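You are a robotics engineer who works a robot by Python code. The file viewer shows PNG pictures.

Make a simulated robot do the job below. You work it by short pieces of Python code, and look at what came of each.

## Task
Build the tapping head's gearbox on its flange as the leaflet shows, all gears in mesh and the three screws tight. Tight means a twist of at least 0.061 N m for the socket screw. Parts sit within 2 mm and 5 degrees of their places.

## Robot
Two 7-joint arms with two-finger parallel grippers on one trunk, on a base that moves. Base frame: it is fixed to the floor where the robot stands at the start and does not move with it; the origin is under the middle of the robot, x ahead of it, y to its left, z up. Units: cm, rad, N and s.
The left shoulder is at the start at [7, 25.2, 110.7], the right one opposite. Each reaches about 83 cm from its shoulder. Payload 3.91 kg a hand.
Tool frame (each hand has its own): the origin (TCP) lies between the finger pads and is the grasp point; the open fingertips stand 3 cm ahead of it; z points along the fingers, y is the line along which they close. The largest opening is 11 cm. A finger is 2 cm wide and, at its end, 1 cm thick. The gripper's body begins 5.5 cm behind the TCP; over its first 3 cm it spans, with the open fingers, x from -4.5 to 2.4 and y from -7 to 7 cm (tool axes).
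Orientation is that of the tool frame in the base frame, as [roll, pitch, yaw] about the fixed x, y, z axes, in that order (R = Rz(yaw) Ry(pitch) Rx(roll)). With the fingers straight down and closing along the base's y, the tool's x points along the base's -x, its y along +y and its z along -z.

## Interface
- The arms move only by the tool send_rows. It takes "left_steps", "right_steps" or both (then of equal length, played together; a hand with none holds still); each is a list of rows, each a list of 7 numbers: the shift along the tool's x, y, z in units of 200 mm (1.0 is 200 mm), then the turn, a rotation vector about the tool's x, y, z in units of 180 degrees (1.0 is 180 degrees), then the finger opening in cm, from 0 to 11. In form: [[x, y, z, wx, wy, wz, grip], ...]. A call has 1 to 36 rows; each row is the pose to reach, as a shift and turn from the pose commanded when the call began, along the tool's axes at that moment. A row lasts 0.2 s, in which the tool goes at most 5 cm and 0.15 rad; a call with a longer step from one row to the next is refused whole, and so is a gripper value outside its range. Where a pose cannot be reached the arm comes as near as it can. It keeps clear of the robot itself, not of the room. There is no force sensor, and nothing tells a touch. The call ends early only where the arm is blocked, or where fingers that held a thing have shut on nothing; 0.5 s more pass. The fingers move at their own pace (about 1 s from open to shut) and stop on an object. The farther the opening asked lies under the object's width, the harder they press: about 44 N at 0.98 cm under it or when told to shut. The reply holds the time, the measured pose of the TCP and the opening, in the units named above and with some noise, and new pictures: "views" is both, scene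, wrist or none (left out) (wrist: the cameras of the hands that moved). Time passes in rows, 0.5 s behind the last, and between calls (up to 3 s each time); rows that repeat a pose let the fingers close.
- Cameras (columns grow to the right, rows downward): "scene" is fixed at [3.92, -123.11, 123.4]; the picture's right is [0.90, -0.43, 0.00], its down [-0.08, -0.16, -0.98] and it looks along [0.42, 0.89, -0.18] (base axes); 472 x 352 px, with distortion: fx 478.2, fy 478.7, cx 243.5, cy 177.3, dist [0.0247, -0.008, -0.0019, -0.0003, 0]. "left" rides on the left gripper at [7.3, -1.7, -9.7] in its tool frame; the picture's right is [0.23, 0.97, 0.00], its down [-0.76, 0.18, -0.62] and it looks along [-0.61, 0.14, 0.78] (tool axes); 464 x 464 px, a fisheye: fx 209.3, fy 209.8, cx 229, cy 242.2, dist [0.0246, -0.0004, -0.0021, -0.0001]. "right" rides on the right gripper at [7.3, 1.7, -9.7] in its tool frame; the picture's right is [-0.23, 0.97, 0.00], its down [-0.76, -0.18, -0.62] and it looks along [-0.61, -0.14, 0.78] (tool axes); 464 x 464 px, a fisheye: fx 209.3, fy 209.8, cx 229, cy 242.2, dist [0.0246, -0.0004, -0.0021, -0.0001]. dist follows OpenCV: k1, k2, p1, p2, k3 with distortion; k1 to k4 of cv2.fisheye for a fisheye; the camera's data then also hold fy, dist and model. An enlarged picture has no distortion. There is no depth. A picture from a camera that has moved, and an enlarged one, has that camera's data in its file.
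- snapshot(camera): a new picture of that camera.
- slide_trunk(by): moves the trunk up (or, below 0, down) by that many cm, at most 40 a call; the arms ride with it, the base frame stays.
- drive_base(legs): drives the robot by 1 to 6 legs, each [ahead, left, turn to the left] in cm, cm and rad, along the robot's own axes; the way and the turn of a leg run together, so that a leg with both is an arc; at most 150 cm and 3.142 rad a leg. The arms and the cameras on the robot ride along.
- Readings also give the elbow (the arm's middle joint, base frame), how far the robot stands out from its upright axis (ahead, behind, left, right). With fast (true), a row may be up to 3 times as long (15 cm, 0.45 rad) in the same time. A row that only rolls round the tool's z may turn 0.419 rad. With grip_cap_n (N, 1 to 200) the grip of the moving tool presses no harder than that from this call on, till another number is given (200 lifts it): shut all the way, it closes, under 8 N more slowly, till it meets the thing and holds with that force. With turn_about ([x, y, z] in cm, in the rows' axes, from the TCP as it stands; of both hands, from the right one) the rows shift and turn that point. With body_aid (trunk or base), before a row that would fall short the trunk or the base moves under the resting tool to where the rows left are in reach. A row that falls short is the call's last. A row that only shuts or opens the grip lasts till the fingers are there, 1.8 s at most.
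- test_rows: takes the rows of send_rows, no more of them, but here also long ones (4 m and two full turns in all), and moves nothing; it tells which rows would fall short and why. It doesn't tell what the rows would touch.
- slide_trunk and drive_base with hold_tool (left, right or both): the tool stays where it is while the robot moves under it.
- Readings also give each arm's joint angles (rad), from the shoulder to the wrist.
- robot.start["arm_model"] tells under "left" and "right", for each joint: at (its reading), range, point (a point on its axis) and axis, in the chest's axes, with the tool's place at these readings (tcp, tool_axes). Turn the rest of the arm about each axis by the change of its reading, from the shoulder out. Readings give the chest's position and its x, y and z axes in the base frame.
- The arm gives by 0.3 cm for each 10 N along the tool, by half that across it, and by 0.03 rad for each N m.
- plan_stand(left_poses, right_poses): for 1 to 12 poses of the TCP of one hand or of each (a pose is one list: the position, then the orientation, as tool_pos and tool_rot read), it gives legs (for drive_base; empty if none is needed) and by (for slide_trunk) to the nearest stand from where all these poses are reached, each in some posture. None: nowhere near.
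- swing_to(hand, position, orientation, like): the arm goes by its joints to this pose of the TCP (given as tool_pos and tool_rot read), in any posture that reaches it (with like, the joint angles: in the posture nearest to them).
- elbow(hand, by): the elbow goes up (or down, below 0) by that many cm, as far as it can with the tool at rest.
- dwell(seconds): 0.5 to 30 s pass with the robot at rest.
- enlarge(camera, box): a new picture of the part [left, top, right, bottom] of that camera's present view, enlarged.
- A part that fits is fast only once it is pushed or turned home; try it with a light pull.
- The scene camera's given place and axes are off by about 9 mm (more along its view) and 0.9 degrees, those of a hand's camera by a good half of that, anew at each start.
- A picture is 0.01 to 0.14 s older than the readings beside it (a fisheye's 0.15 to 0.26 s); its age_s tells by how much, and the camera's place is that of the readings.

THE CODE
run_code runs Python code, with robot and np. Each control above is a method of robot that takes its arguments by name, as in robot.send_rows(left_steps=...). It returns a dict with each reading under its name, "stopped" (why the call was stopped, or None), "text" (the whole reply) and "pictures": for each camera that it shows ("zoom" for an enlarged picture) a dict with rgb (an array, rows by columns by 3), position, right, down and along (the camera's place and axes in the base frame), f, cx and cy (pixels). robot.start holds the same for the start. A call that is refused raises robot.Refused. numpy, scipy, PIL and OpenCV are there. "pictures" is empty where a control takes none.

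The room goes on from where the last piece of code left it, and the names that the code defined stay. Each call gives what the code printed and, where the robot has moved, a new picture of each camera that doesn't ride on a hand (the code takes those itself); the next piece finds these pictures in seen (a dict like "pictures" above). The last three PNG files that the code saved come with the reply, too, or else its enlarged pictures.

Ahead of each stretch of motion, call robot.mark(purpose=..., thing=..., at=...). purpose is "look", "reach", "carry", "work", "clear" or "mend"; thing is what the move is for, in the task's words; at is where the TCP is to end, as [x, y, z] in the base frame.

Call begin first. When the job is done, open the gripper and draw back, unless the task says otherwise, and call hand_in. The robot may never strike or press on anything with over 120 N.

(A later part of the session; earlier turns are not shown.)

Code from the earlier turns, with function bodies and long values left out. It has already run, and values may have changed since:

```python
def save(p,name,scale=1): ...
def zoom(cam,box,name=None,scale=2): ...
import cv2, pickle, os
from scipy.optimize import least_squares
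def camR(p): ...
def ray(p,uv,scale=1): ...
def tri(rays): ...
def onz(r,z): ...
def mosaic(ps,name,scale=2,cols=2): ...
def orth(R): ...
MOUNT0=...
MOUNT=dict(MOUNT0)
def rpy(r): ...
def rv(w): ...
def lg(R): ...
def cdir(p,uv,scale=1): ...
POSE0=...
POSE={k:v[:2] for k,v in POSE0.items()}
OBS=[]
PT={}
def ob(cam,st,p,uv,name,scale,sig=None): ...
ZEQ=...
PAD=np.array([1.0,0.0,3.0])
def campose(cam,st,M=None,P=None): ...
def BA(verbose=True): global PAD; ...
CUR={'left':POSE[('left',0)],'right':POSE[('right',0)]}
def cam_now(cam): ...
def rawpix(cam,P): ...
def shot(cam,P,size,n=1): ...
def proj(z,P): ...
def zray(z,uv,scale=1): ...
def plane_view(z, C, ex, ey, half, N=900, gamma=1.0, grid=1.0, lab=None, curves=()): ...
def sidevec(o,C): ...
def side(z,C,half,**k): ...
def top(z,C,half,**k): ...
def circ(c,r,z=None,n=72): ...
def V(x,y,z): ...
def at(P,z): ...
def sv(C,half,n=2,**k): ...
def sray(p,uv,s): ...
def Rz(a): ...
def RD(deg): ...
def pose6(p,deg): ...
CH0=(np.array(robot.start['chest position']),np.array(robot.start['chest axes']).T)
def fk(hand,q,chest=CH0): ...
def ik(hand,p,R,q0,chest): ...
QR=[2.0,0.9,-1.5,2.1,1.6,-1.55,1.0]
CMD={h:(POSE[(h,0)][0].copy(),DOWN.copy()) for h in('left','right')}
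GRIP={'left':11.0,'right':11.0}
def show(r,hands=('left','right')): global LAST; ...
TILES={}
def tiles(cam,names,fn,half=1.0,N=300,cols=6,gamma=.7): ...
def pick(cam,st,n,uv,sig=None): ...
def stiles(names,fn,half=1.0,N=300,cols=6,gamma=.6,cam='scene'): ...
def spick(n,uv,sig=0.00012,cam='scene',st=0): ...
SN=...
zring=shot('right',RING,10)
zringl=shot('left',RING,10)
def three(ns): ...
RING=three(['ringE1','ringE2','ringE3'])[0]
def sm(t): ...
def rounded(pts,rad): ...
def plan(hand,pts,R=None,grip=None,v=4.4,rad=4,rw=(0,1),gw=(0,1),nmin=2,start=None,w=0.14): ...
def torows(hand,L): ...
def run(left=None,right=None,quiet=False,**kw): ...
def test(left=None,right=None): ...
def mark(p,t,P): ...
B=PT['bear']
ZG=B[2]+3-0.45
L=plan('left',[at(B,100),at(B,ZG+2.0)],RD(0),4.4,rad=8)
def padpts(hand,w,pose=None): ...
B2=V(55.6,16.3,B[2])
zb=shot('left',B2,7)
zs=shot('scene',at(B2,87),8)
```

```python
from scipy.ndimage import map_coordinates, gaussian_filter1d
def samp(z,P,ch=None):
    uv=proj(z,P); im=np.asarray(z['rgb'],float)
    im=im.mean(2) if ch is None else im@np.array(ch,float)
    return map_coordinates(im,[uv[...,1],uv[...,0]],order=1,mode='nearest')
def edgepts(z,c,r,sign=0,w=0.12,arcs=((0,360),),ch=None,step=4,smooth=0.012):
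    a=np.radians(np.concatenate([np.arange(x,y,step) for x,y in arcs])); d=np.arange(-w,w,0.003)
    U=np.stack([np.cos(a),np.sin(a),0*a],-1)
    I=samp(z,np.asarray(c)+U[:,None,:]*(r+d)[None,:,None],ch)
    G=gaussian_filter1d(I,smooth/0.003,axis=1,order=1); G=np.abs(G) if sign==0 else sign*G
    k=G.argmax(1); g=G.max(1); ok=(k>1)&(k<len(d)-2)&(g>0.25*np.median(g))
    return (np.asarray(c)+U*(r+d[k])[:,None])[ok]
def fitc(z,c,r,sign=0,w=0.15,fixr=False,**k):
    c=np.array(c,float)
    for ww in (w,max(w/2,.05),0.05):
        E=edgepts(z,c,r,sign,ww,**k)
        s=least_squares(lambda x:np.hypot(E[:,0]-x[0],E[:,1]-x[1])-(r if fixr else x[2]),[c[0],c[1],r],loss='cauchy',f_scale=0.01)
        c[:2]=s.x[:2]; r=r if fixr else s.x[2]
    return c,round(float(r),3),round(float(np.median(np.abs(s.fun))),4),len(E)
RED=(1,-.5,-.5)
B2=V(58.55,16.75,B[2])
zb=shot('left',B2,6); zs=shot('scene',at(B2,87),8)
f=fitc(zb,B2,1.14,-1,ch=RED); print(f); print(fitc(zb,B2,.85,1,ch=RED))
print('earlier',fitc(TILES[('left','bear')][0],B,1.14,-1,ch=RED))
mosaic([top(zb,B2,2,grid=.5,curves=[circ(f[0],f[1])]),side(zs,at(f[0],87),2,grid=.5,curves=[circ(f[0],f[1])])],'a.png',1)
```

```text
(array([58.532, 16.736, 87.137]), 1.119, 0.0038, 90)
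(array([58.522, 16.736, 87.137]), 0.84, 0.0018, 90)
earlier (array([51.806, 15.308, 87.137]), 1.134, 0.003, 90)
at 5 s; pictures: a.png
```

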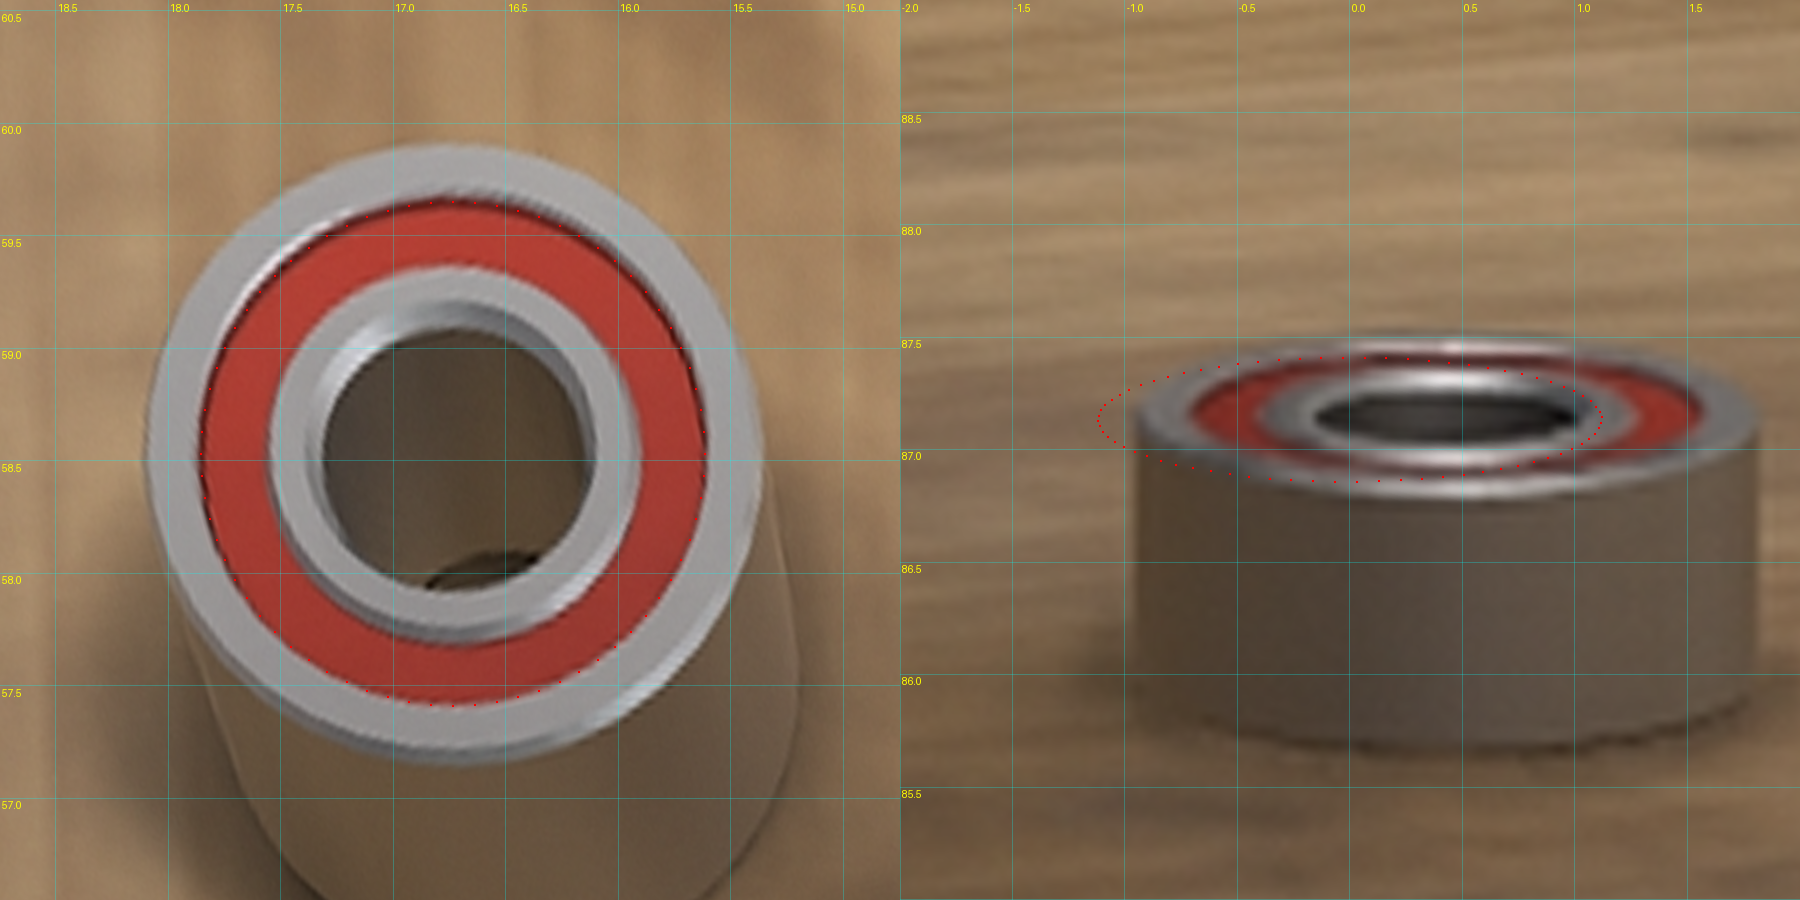

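```python
NS=[1]
def newstate(h,sp=0.07,sr=0.004):
    NS[0]+=1; st=NS[0]; POSE0[(h,st)]=(CMD[h][0].copy(),CMD[h][1].copy(),sp,sr); POSE[(h,st)]=CUR[h]; return st
st=newstate('left'); PT['bear2']=f[0].copy()
tiles('left',['plC','washer','b-+','c-+','b++','c++'],'a.png')
w=4.49
SN=['bear2',('pad','left',st,1,1,w),('pad','left',st,1,-1,w)]
stiles(SN,'b.png')
SN2=[('pad','left',st,1,1,w),('pad','left',st,-1,1,w),('pad','left',st,1,-1,w),('pad','left',st,-1,-1,w)]
stiles(SN2,'c.png',half=.5,cam='left')
q=LAST['left_joint angles']; CH=(V(20.32,-10.01,111.72),Rz(-.0035)@CH0[1])
p,R,_=fk('left',q,CH); print(p-CMD['left'][0],lg(R@CMD['left'][1].T)*1000)
print(zb['position']-(CMD['left'][0]+CMD['left'][1]@MOUNT0['left'][0]),lg(camR(zb)@(CMD['left'][1]@MOUNT0['left'][1]).T)*1000)
```

```text
[-0.2    0.053  0.17 ] [-2.884  2.337 -4.662]
[-0.117  0.136  0.093] [-2.27   1.573 -6.091]
at 5 s; pictures: a.png, b.png, c.png
```

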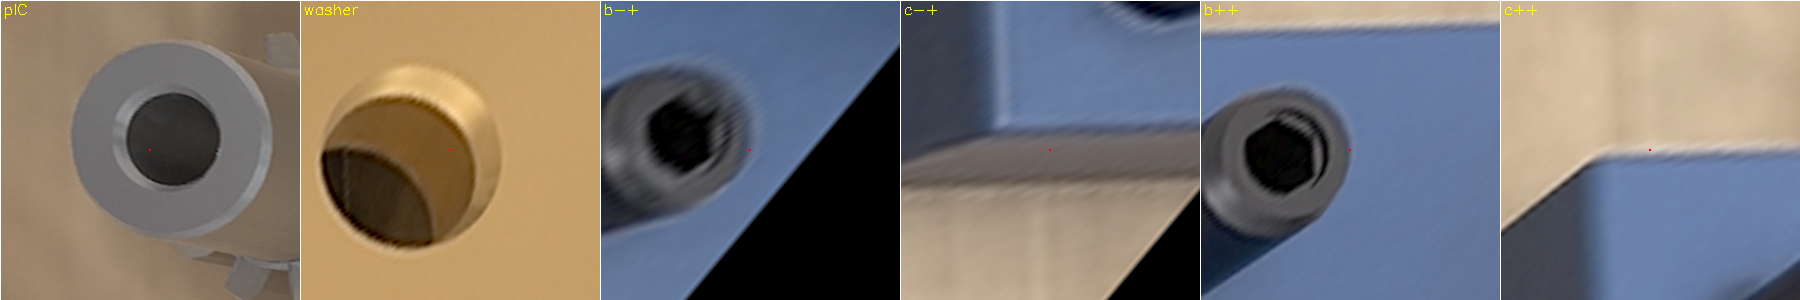

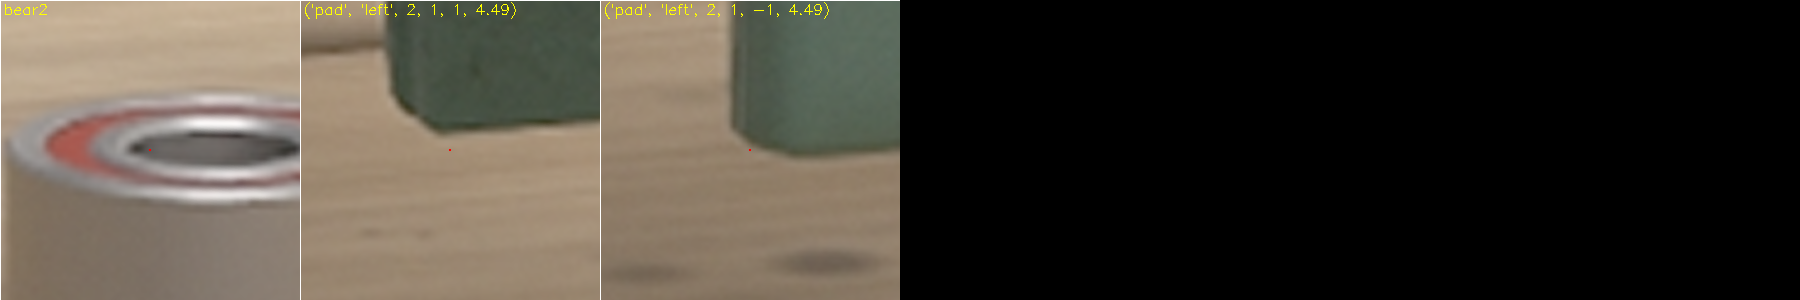

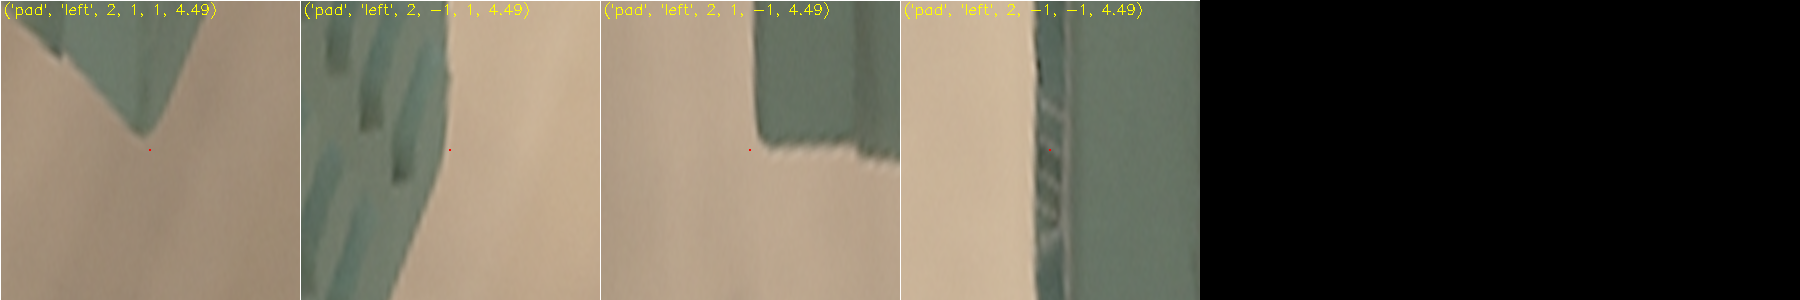

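```python
for n,uv in [('plC',(166,138)),('washer',(411,157)),('b-+',(689,129)),('c-+',(998,131)),('b++',(1286,152)),('c++',(1600,153))]: pick('left',st,n,uv,0.001)
spick(SN[1],(438,133),0.0003)
B3=V(59.1,16.85,B[2])
mark('reach','bearing',at(B3,ZG)); run(left=plan('left',[at(B3,ZG+1.0)],v=2.5))
zb=shot('left',B3,5); zs=shot('scene',at(B3,87),8)
f=fitc(zb,B3,1.13,-1,ch=RED,w=.25); print(f); print(fitc(zb,f[0],.84,1,ch=RED))
mosaic([top(zb,B3,2,grid=.5,curves=[circ(f[0],f[1])]),side(zs,at(f[0],87.5),2.5,grid=.5,curves=[circ(f[0],f[1]),padpts('left',4.49)])],'a.png',.8)
```

```text
rows 5
left t 6.5 cmd [59.1   16.85  90.687] read-cmd [0.12  0.05  0.063] rot mrad [-3.6  3.  -2.6] grip 4.49 q [2.082, 1.044, -1.606, 2.103, -1.583, 1.539, -2.082]
chest [20.33, -10.03, 111.8] [15.35, -9.98, -0.002]
  >> left joints allow a turn about the tool's z of: [0.873, -5.061]
(array([58.991, 16.883, 87.137]), 1.136, 0.0039, 90)
(array([58.977, 16.879, 87.137]), 0.843, 0.0013, 90)
at 6 s; pictures: scene, a.png
```

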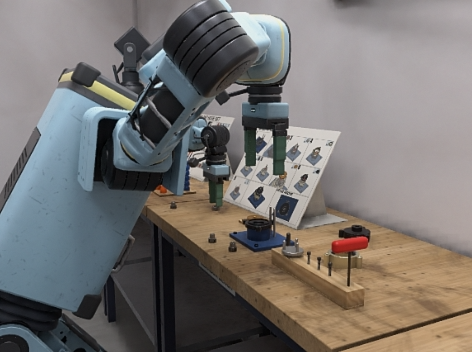

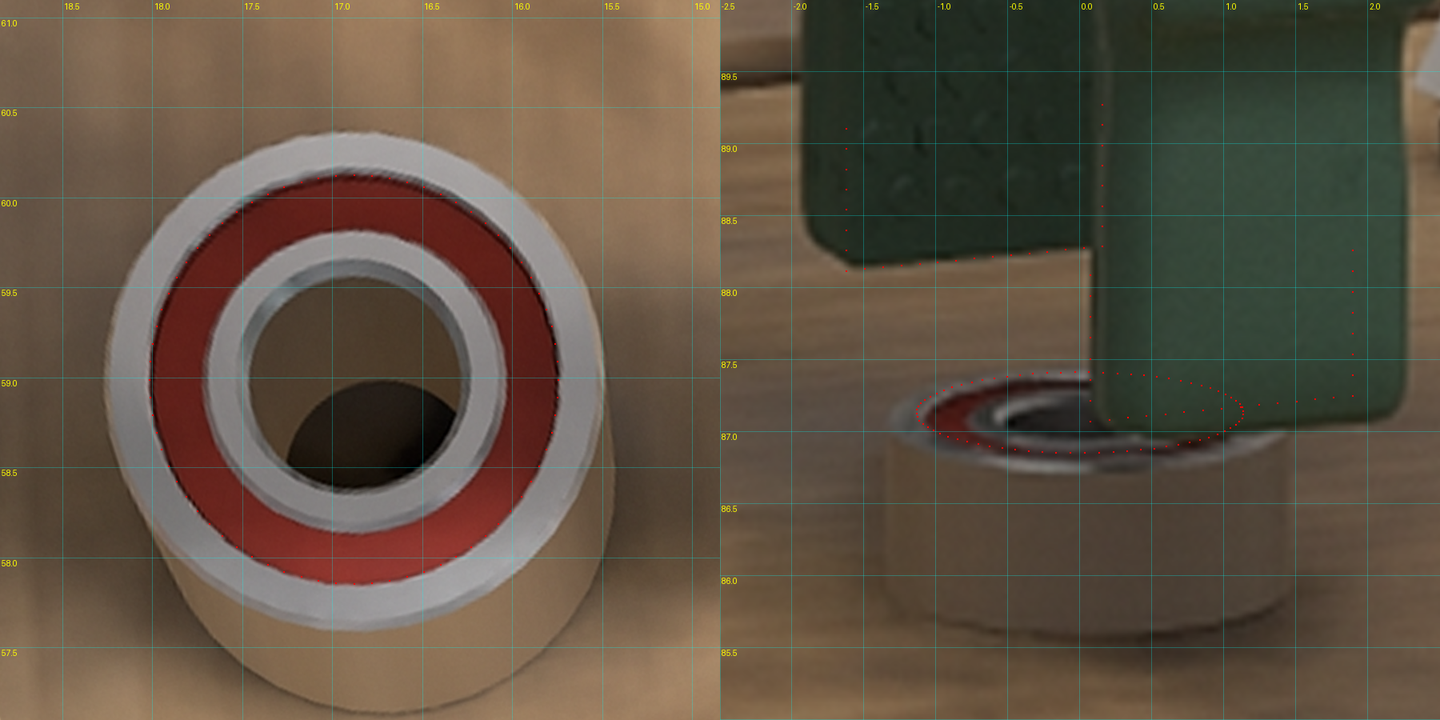

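```python
BA(False); F,_,_,FA=three(['earF','earL','earR']); print(F,FA)
CMD['left']=(CMD['left'][0],rv(V(-.0025,.002,-.004))@CMD['left'][1])
G=V(58.98,16.88,ZG-0.03)
L=plan('left',[G],RD(0),3.8,v=.6); L+=[(G,RD(0),0.0)]
mark('reach','bearing',G); run(left=L)
zb=shot('left',at(G,B[2]),5); print(fitc(zb,at(G,B[2]),.84,1,ch=RED))
if LAST['left_grip_width']>2.3:
    T=at(F,91.65+3-0.45+1.3)
    L=plan('left',[at(G,99),at(F,100.5),T],rad=6); test(left=L)
    mark('carry','bearing',at(F,94.2)); run(left=L)
    zF=shot('left',F,12); zs=shot('scene',at(F,92),9)
    mosaic([top(zF,F,5,gamma=.6,curves=[circ(PT[n],.62) for n in('earF','earL','earR')]+[circ(F,3.4)]),side(zs,at(F,92),3,grid=.5,gamma=.6,curves=[circ(F,1.5),padpts('left',LAST['left_grip_width'])])],'a.png',1)
```

```text
cost 90.14460395041515 n 124
scene [-0.636  0.542  0.702] [-0.4 -3.5 -0.5] sd [0.151 0.195 0.11 ] [0.8 1.1 1.4]
left [ 0.228 -0.467 -0.427] [-3.4 -2.  -2. ] sd [0.037 0.03  0.053] [2.  1.6 1.1]
right [-0.487  0.079  0.619] [0.7 6.5 4.1] sd [0.03  0.031 0.054] [2.  1.8 1.1]
pad [0.969 0.075 3.   ]
('left', 0) [0.003 0.003 0.008] [-0.2 -0.2 -0.3]
('left', 1) [ 0.045 -0.01  -0.061] [-0.4 -0.3 -0.7]
('left', 2) [-0.065  0.017  0.078] [2.3 0.9 3.7]
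('right', 0) [ 0.011 -0.012 -0.024] [-1.4 -0.7  0.7]
('right', 1) [ 0.024 -0.003 -0.021] [0.3 0.6 0.9]
  big right 0 blk1 2.5
[ 56.774 -18.075  90.904] 1.8790992757836342
rows 3
left t 7.6 cmd [58.98  16.88  89.657] read-cmd [-0.1   -0.15   0.063] rot mrad [2.6 0.  2.6] grip 2.58 q [2.063, 1.044, -1.614, 2.112, -1.609, 1.525, -2.066]
chest [20.33, -10.03, 111.8] [15.35, -9.98, -0.002]
  >> left joints allow a turn about the tool's z of: [0.873, -5.061]
(array([59.046, 16.848, 87.137]), 0.837, 0.0025, 90)
left 16 every row is in reach
rows 16
left t 11.2 cmd [ 56.774 -18.075  95.5  ] read-cmd [ 0.046 -0.045 -0.08 ] rot mrad [2.6 0.  2.6] grip 2.58 q [2.204, 0.019, -1.59, 1.635, -1.449, 1.548, -1.524]
chest [20.33, -10.03, 111.79] [15.35, -9.98, -0.002]
  >> left joints allow a turn about the tool's z of: [1.396, -4.712]
at 11 s; pictures: scene, a.png
```

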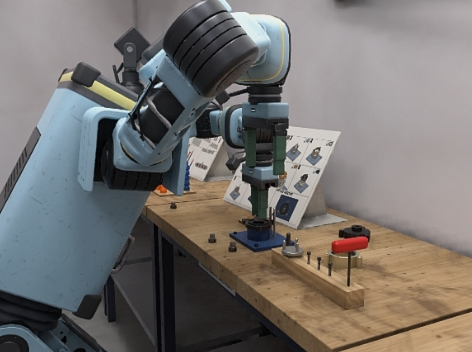

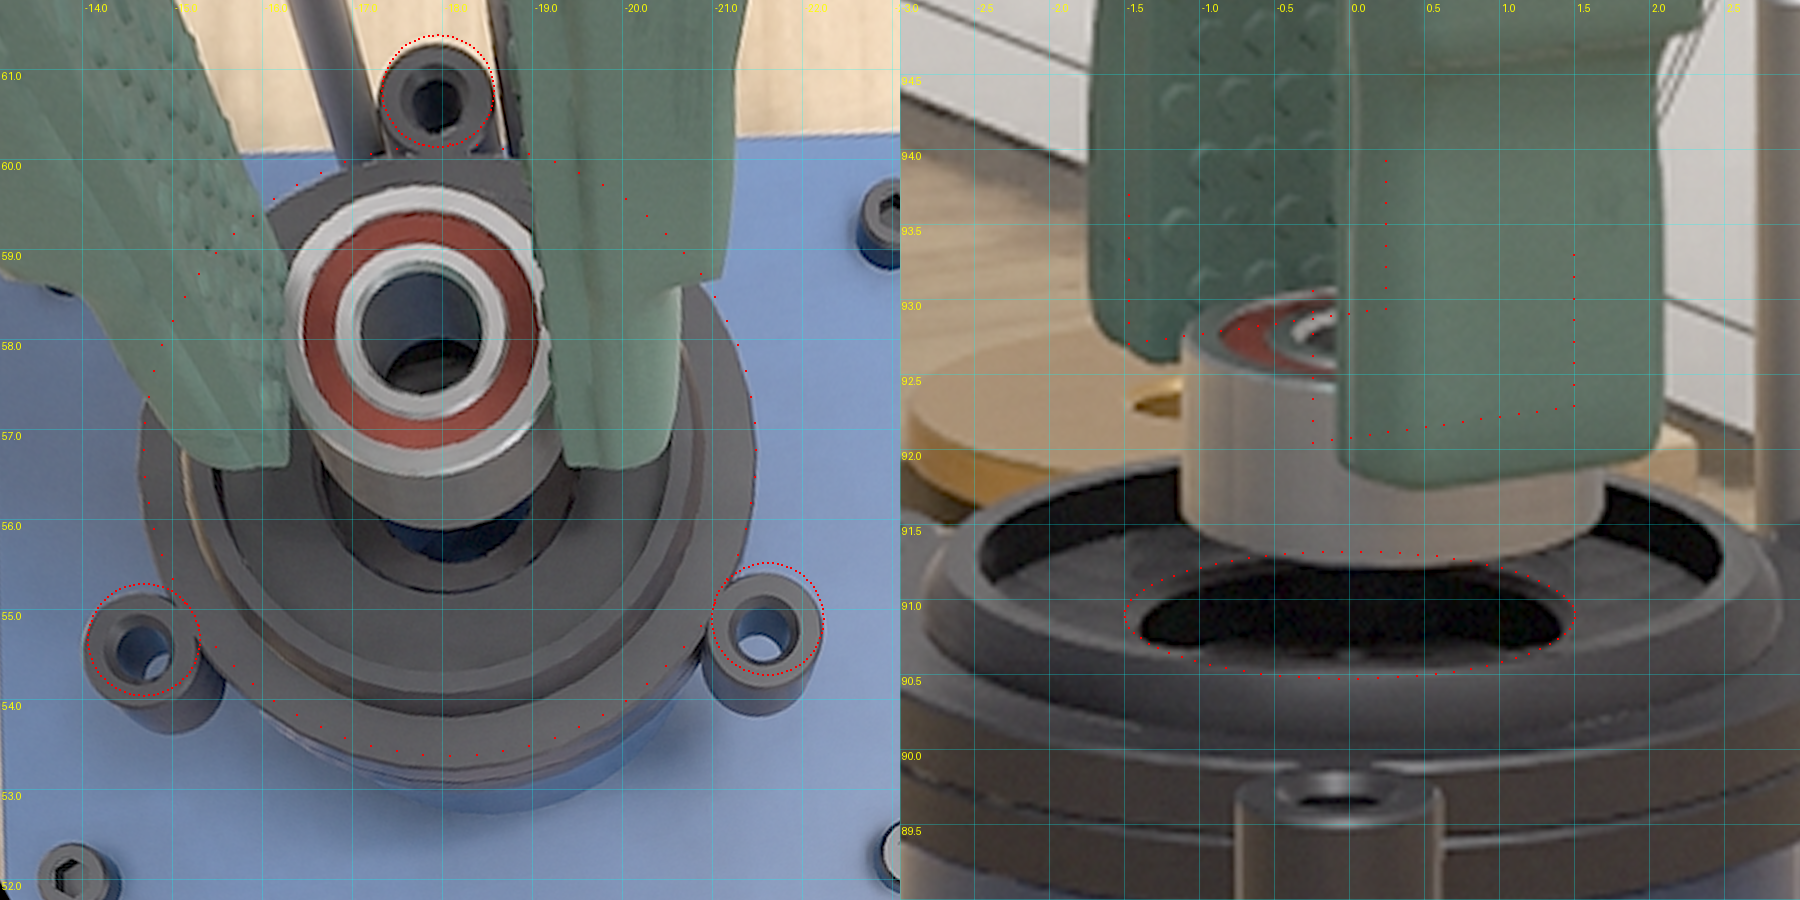

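```python
RAD={'ea':(.385,0),'b-':(.42,0),'b+':(.42,0),'pl':(.365,0),'sc':(.36,0),'wa':(.6,0),'ri':(.385,0),'cp':(.18,-1),'su':(.36,0),'cv':(.385,0)}
def loc(hand,names,fn='b.png',sr=0.003,w=.2,extra=()):
    for it in range(2):
        D=[];ims=[]
        for n in names:
            r,sg=RAD.get(n,RAD.get(n[:2])); P=PT[n]; z=shot(hand,P,3)
            try: c,rr,med,k=fitc(z,P,r,sg,w=w if it==0 else .07)
            except Exception as e: continue
            d=z['R'].T@(c-z['o']); sig=0.008+3*med+abs(rr-r)
            D.append((n,P,d/np.linalg.norm(d),sig/np.linalg.norm(d),rr,med))
            if it:
                im=top(z,P,.8,N=200,grid=0,gamma=.7,curves=[circ(c,rr,n=24),(P[None],(0,255,0,255))]).copy(); cv2.putText(im,n,(3,14),0,.5,(255,255,0),1); ims.append(im)
        p0,R0=CMD[hand]; mp,mR=MOUNT[hand]
        def f(x):
            R=rv(x[3:])@R0; o=p0+x[:3]+R@mp; r=[]
            for n,P,d,sig,_,_ in D+list(extra):
                e=(R@mR).T@(P-o); r.append((e/np.linalg.norm(e)-d)/sig)
            return np.concatenate(r+[x[:3]/1.0,x[3:]/sr])
        s=least_squares(f,np.zeros(6),loss='soft_l1'); CUR[hand]=(p0+s.x[:3],rv(s.x[3:])@R0)
    print(hand,'true-cmd',s.x[:3],'mrad',np.round(s.x[3:]*1000,1),[(d[0],d[4],round(float(np.linalg.norm(s.fun[3*i:3*i+3])*d[3]*np.linalg.norm(d[1]-cam_now(hand)[0])),3)) for i,d in enumerate(D)])
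    if fn: mosaic(ims,fn,1,len(ims))
    return D
def nudge(hand,d): CUR[hand]=(CMD[hand][0]+np.array(d,float),CMD[hand][1])
nudge('left',(.2,-.05,-.15))
D=loc('left',['earF','earL','earR','b--','b-+','plA','plB'],w=.1)
def intool(hand,P): p,R=CUR[hand]; return R.T@(P-p)
def fromtool(hand,P): p,R=CUR[hand]; return p+R@np.asarray(P,float)
Bt=fromtool('left',V(-.06,-.03,2.52)); zb=shot('left',Bt,5); fb=fitc(zb,Bt,.84,1,ch=RED); print(fb,fb[0]-F)
Bt=fb[0]; zr=shot('right',Bt,5)
cv=[circ(Bt,1.135),circ(Bt-V(0,0,1.2),1.4),(circ(F,1.5),(0,255,0,255))]
mosaic([side(zs,at(F,92),2,grid=.5,gamma=.6,curves=cv),side(zr,at(F,92),2.5,grid=.5,gamma=.6,curves=cv)],'a.png',1)
```

```text
left true-cmd [ 0.13  -0.04  -0.049] mrad [0.5 0.7 1.8] [('earF', 0.393, 0.011), ('earL', 0.396, 0.003), ('earR', 0.397, 0.012), ('b--', 0.438, 0.013), ('b-+', 0.454, 0.001), ('plA', 0.367, 0.004), ('plB', 0.367, 0.002)]
(array([ 56.976, -18.135,  92.931]), 0.84, 0.0018, 90) [ 0.202 -0.06   2.027]
at 11 s; pictures: b.png, a.png
```

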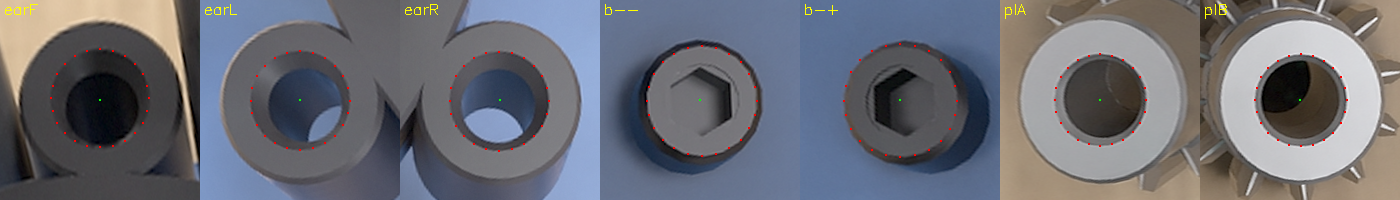

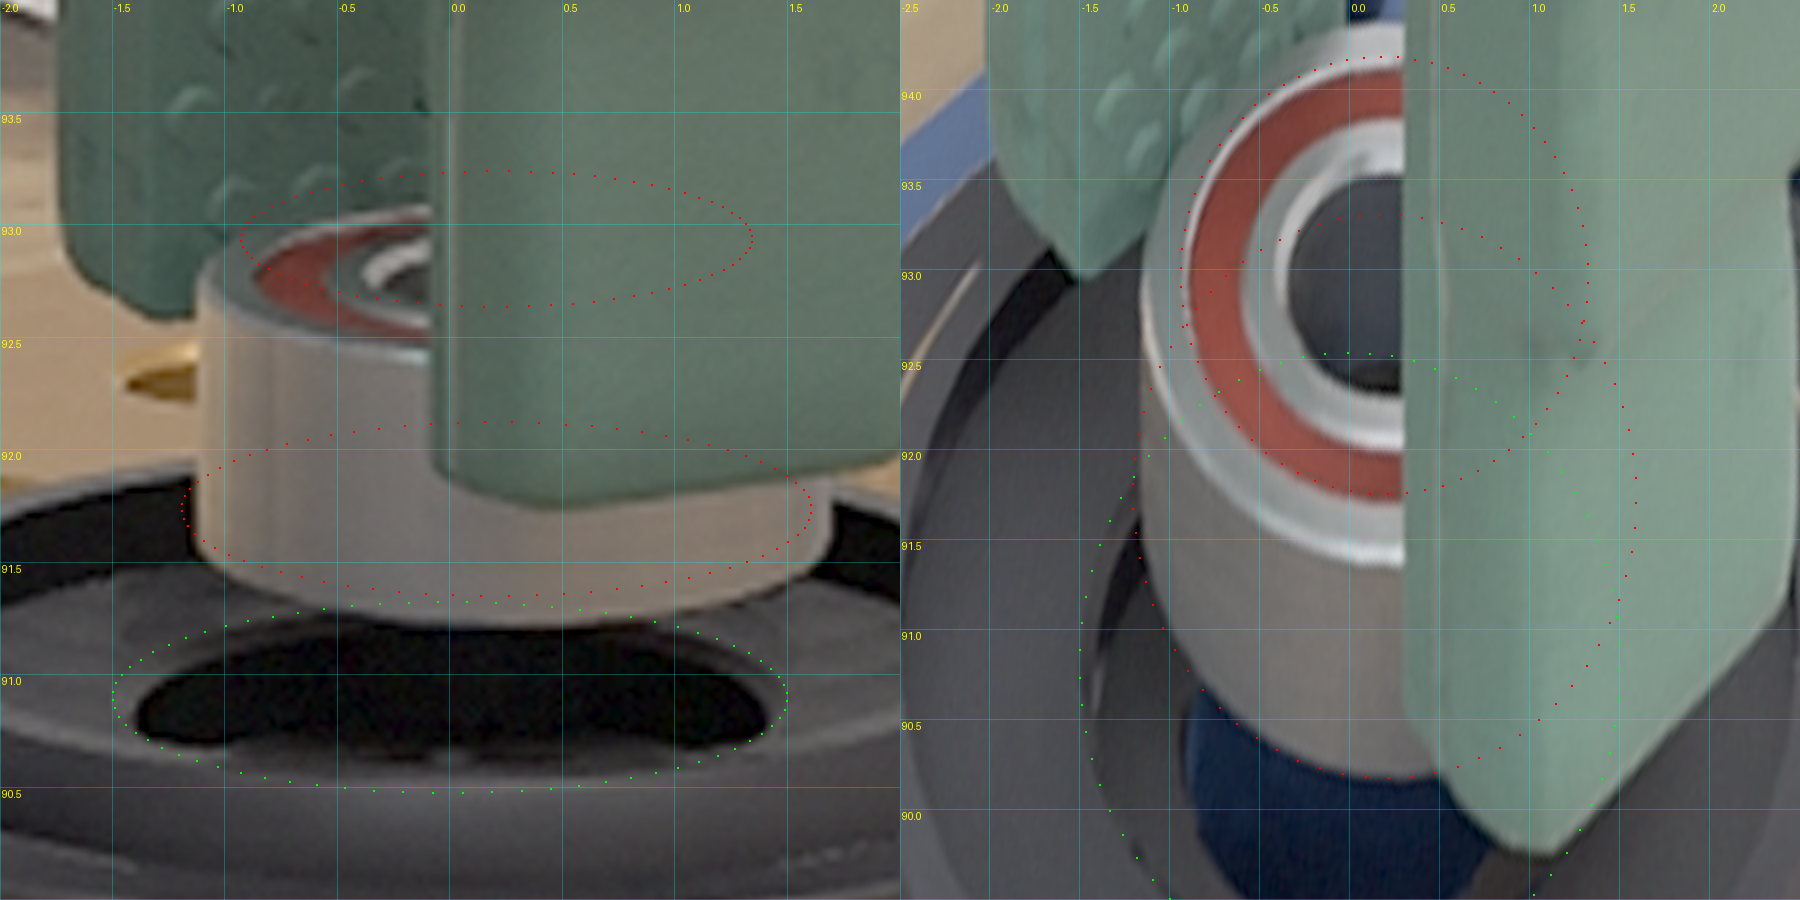

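```python
RAD.update({'ea':(.395,0),'b-':(.44,0),'b+':(.44,0),'ri':(.395,0),'cv':(.395,0),'pl':(.367,0)})
zs=shot('scene',at(F,92),9,2); zr=shot('right',Bt,5)
mosaic([side(zs,at(F,92),2,grid=.5,gamma=.6,curves=cv+[(padpts('left',2.58),(255,255,0,255))]),side(zr,at(F,92),2.5,grid=.5,gamma=.6,curves=cv)],'a.png',1)
```

```text
at 11 s; pictures: a.png
```

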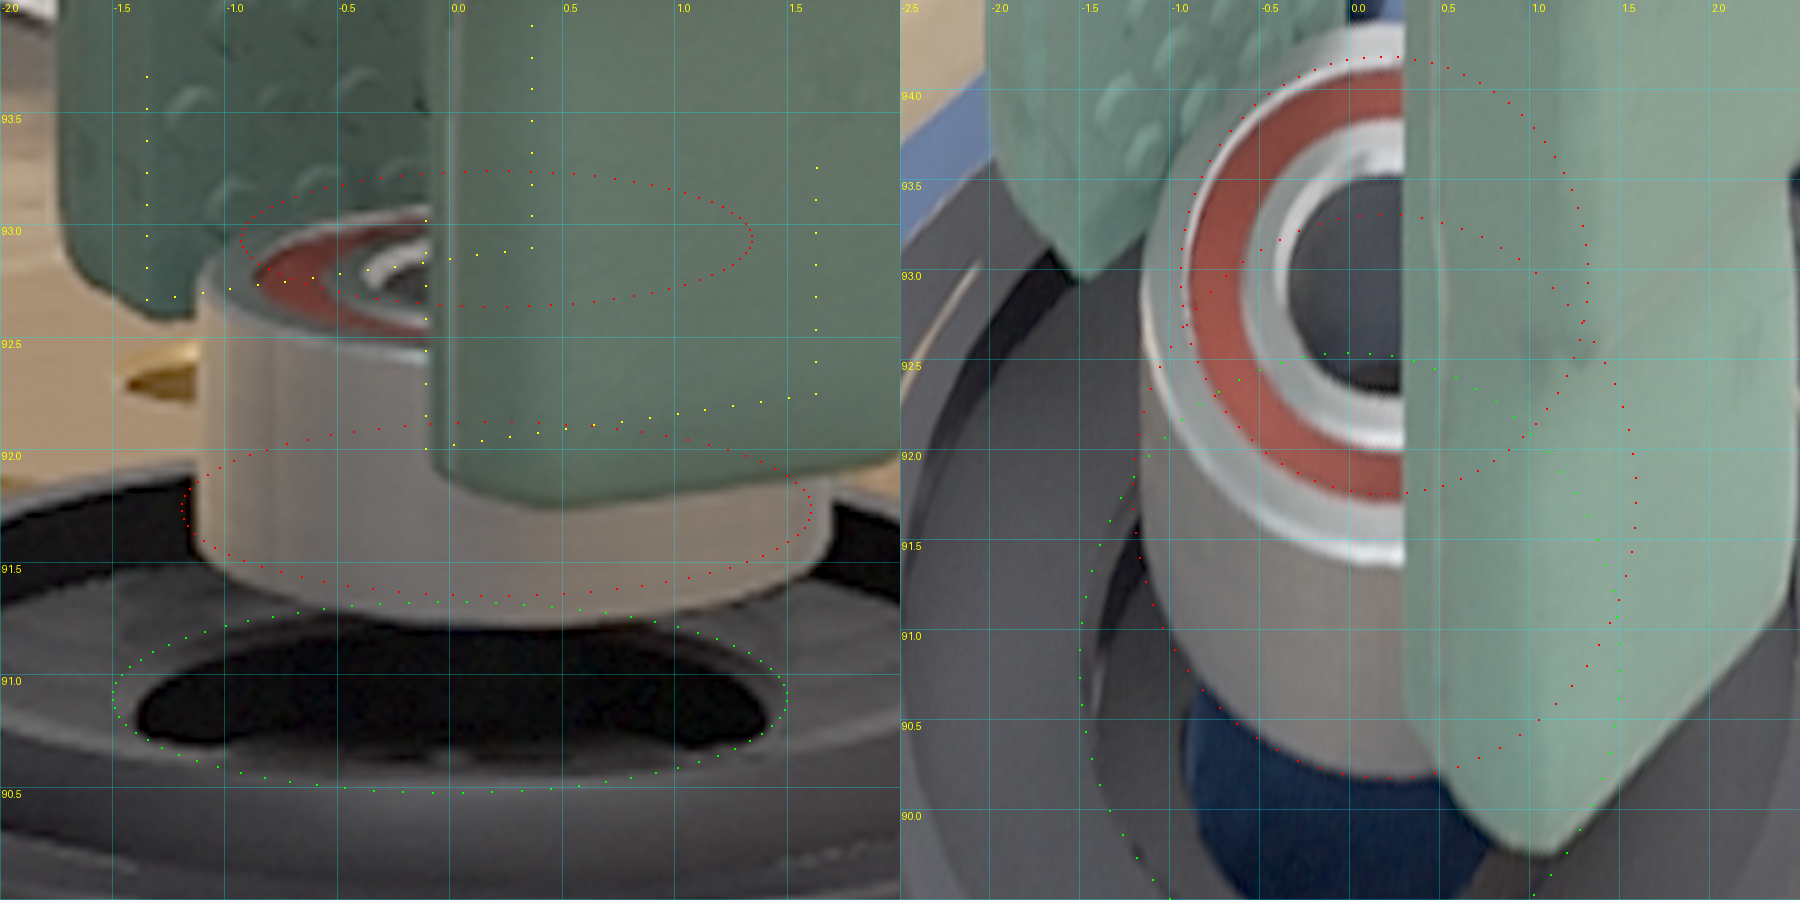

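```python
def addobs(hand,D,sp=0.1,sr=0.004):
    st=newstate(hand,sp,sr)
    for n,P,d,sig,_,_ in D: OBS.append((hand,st,d,n,max(sig*.7,0.0005)))
    return st
st=addobs('left',D)
n=('pad','left',st,1,1,2.58); TILES[('scene',n)]=(zs,at(F,92),2,900,0,0); spick(n,(150,319),0.0002)
p=CMD['left'][0]; P1=p+V(-.29,.04,-.45); P2=P1+V(0,0,-1.19+.45-.3)
L=plan('left',[P1],v=.3); L+=plan('left',[P2],v=.25,start=L[-1])
mark('work','bearing',P2); run(left=L)
zs=shot('scene',at(F,92),9,2); zr=shot('right',at(F,91.5),6)
D=loc('left',['earF','earL','earR','b--','b-+','plA','plB'],None)
Bt=fromtool('left',V(-.15,0,2.66)); zb=shot('left',Bt,7); fb=fitc(zb,Bt,.84,1,ch=RED); print(fb,fb[0]-F)
cv=[circ(fb[0],1.135),(circ(F,1.5),(0,255,0,255))]
mosaic([side(zs,at(F,91.5),2.6,grid=.5,gamma=.6,curves=cv),top(zb,F,3,grid=0,gamma=.6,curves=cv)],'a.png',1)
```

```text
rows 9
left t 13.1 cmd [ 56.484 -18.035  94.01 ] read-cmd [ 0.206 -0.025  0.24 ] rot mrad [0.6 0.  2.6] grip 2.58 q [2.185, 0.019, -1.604, 1.646, -1.468, 1.532, -1.513]
chest [20.28, -10.01, 111.8] [15.35, -9.98, -0.002]
  >> left joints allow a turn about the tool's z of: [1.396, -4.538]
left true-cmd [ 0.157 -0.069  0.24 ] mrad [-0.2  0.7  2. ] [('earF', 0.391, 0.011), ('earL', 0.395, 0.001), ('earR', 0.396, 0.009), ('b--', 0.453, 0.027), ('b-+', 0.453, 0.005), ('plA', 0.366, 0.004), ('plB', 0.366, 0.004)]
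(array([ 56.79 , -18.109,  91.59 ]), 0.846, 0.0018, 90) [ 0.016 -0.034  0.686]
at 13 s; pictures: scene, a.png
```

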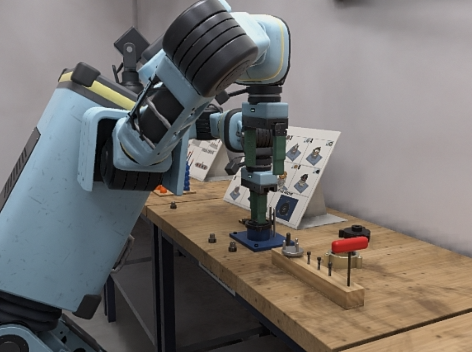

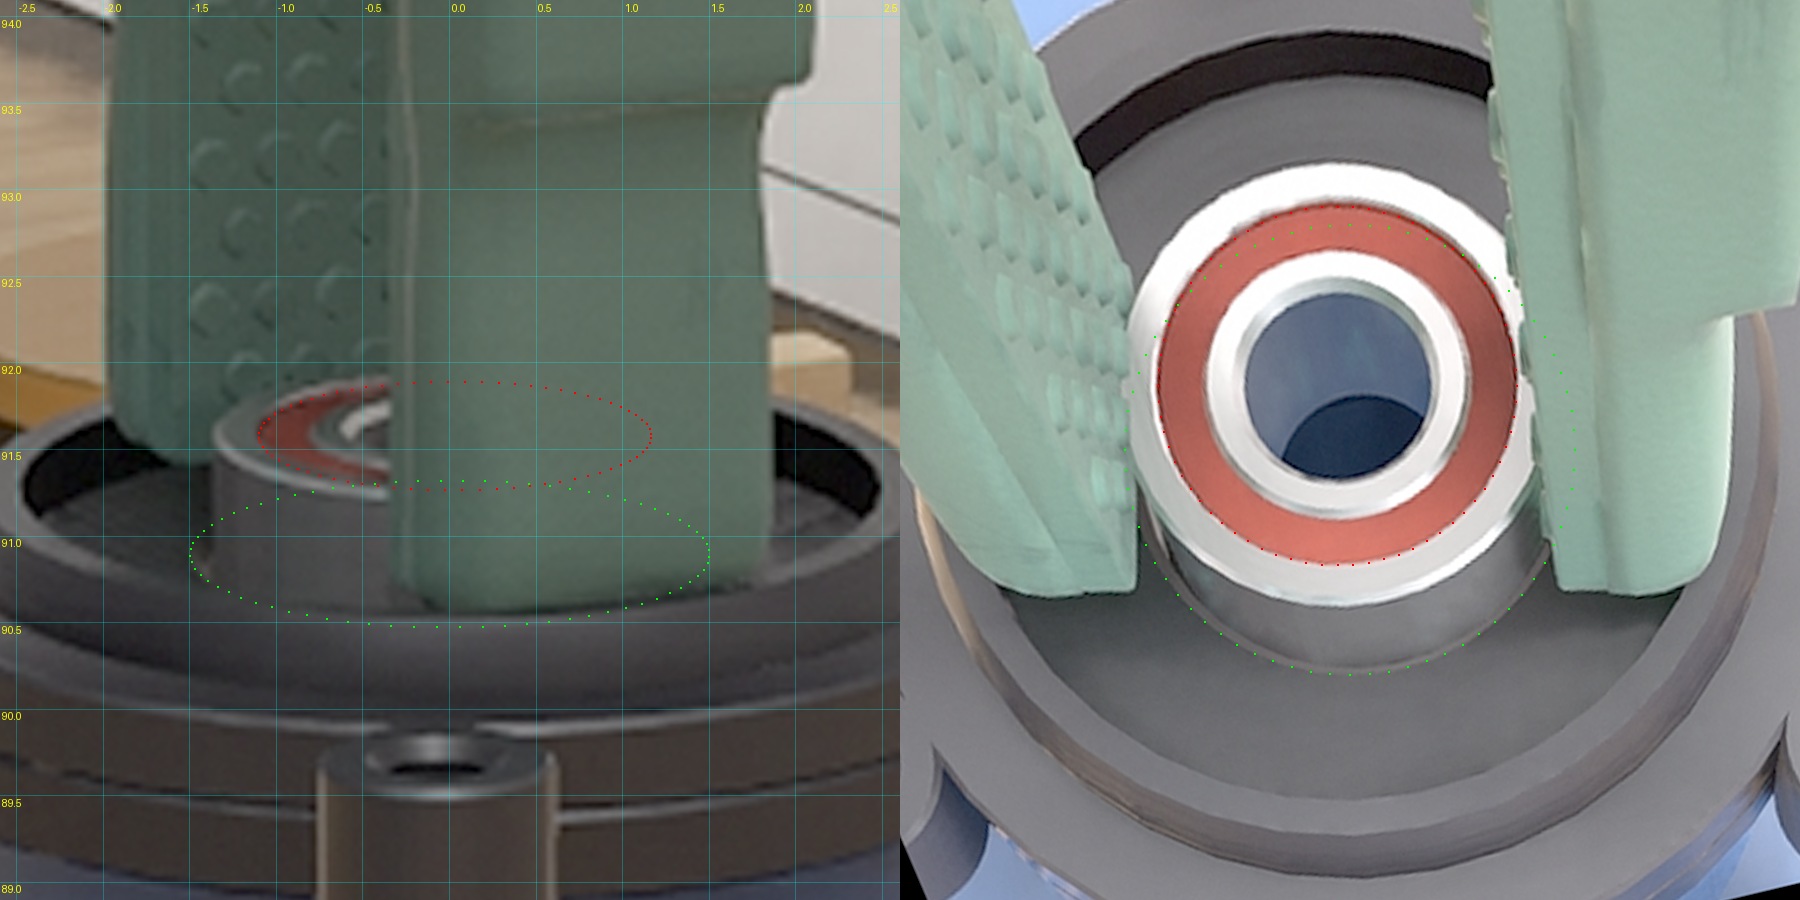

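```python
P0=CMD['left'][0]+V(0,0,.29)   # no-force height
R0=RD(0)
L=[(P0+V(0,0,d),R0,0.0) for d in(-.55,-.8,-.9,-.9,-.5,-.1,.08,.15)]
mark('work','bearing',P0); run(left=L)
zs=shot('scene',at(F,92),9,2)
D=loc('left',['earF','earL','earR','b--','b-+','plA','plB'],None)
mosaic([side(zs,at(F,91.5),2.6,grid=.5,gamma=.6,curves=cv)],'a.png',1,1)
```

```text
rows 8
left t 14.8 cmd [ 56.484 -18.035  94.45 ] read-cmd [ 0.106  0.005 -0.1  ] rot mrad [2.6 0.  4.6] grip 2.58 q [2.187, 0.021, -1.602, 1.648, -1.468, 1.536, -1.511]
chest [20.33, -10.03, 111.78] [15.35, -9.98, -0.002]
  >> left joints allow a turn about the tool's z of: [1.396, -4.712]
left true-cmd [ 0.162 -0.047 -0.2  ] mrad [0.4 1.  2.5] [('earF', 0.393, 0.009), ('earL', 0.396, 0.002), ('earR', 0.398, 0.01), ('b--', 0.439, 0.008), ('b-+', 0.454, 0.006), ('plA', 0.367, 0.005), ('plB', 0.367, 0.004)]
at 15 s; pictures: scene, a.png
```

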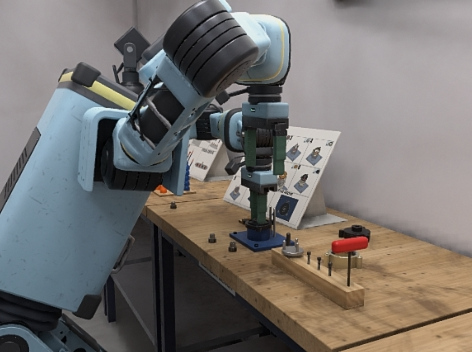

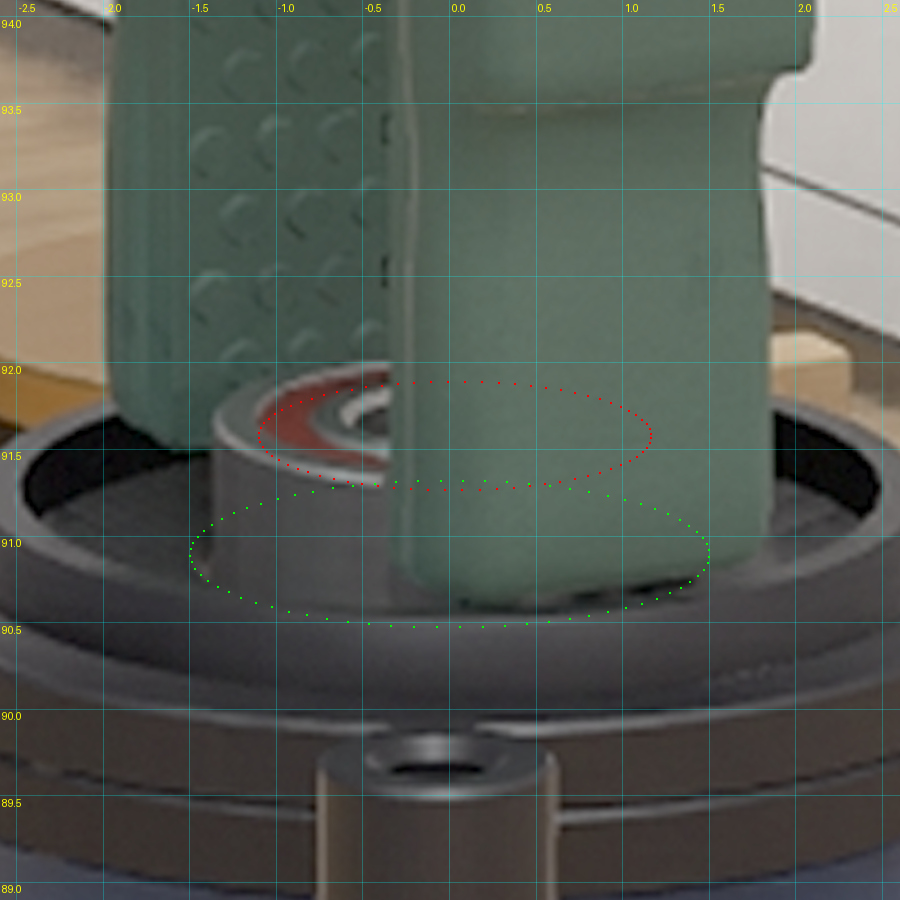

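```python
zs=shot('scene',at(F,92),9,2)
D=loc('left',['earF','earL','earR','b--','b-+','plA','plB'],None)
mosaic([side(zs,at(F,91.5),2.6,grid=.5,gamma=.6,curves=cv)],'a.png',1,1)
print(zs['age_s'],shot('left',F,3)['age_s'])
```

```text
left true-cmd [ 0.161 -0.048 -0.198] mrad [0.5 0.8 2.5] [('earF', 0.393, 0.01), ('earL', 0.396, 0.002), ('earR', 0.398, 0.009), ('b--', 0.438, 0.011), ('b-+', 0.454, 0.006), ('plA', 0.367, 0.004), ('plB', 0.367, 0.004)]
0.029 0.154
at 15 s; pictures: a.png
```

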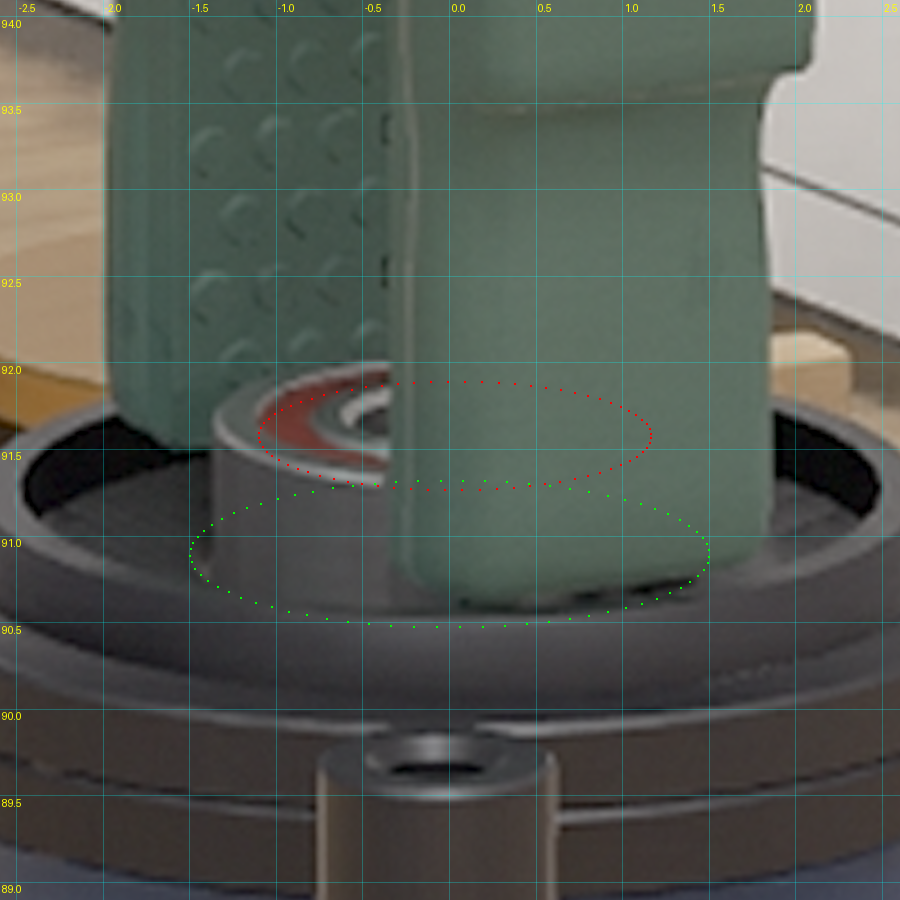

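```python
OBS[:]=[o for o in OBS if o[3]!=n]
def hold(L,k=2): return L+[L[-1]]*k
Pd=P0+V(0,0,-.2)
L=[(P0,R0,0.0),(Pd,R0,0.0),(P0+V(0,0,.03),R0,0.0),(P0+V(0,0,.03),R0,3.05)]
L+=plan('left',[at(P0,101),V(52,7,103)],RD(-25),3.05,start=L[-1],rad=4,rw=(.25,1))
mark('clear','bearing',V(52,7,103)); run(left=L)
zs=shot('scene',at(F,92),9,2)
CAR,_,_,CA=three(['cp1','cp2','cp3']); print(CAR,CA)
T=at(CAR,99.5)
q,e=ik('right',T,RD(0),QR,CH); print(q,e)
mark('reach','carrier',at(CAR,92.9))
r=robot.swing_to(hand='right',position=pose6(T,0)[:3],orientation=pose6(T,0)[3:],like=[float(x) for x in q])
CMD['right']=(T.copy(),RD(0)); CUR['right']=CMD['right']; show(r)
D=loc('right',['cp1','cp2','cp3','plA','plB','b--','earR','earL'],w=.25)
mosaic([side(zs,at(F,91.5),2.6,grid=.5,gamma=.6,curves=cv)],'a.png',1,1)
```

```text
rows 15
left t 18.5 cmd [ 52.   7. 103.] read-cmd [ 0.08 -0.1   0.08] rot mrad [-0.7 -3.   7.7] grip 3.12 q [2.248, 0.796, -1.361, 2.258, -1.269, 1.745, -2.066]
chest [20.29, -10.08, 111.88] [15.35, -9.98, -0.002]
  >> left joints allow a turn about the tool's z of: [0.873, -5.236]
[ 54.432 -38.659  92.512] 31.782365256093044
[ 2.167  1.142 -1.4    2.234  1.754 -1.744  1.107] 4.230356149233304e-05
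left t 22.9 cmd [ 52.   7. 103.] read-cmd [ 0.07 -0.05  0.08] rot mrad [-0.2 -4.3  7.7] grip 3.12 q [2.276, 0.799, -1.384, 2.257, -1.258, 1.731, -2.07]
right t 22.9 cmd [ 54.432 -38.659  99.5  ] read-cmd [-0.082  0.029 -0.05 ] rot mrad [-3.6  1.   1.6] grip 11.0 q [2.112, 1.136, -1.339, 2.236, 1.744, -1.77, 1.114]
chest [20.34, -10.06, 111.76] [15.35, -9.98, -0.002]
right true-cmd [ 0.069 -0.016 -0.089] mrad [-1.   1.1  1.9] [('cp1', 0.184, 0.011), ('cp2', 0.182, 0.004), ('cp3', 0.181, 0.003), ('plA', 0.312, 0.037), ('plB', 0.32, 0.051), ('b--', 0.5, 0.017), ('earR', 0.395, 0.008), ('earL', 0.387, 0.016)]
at 23 s; pictures: scene, b.png, a.png
```

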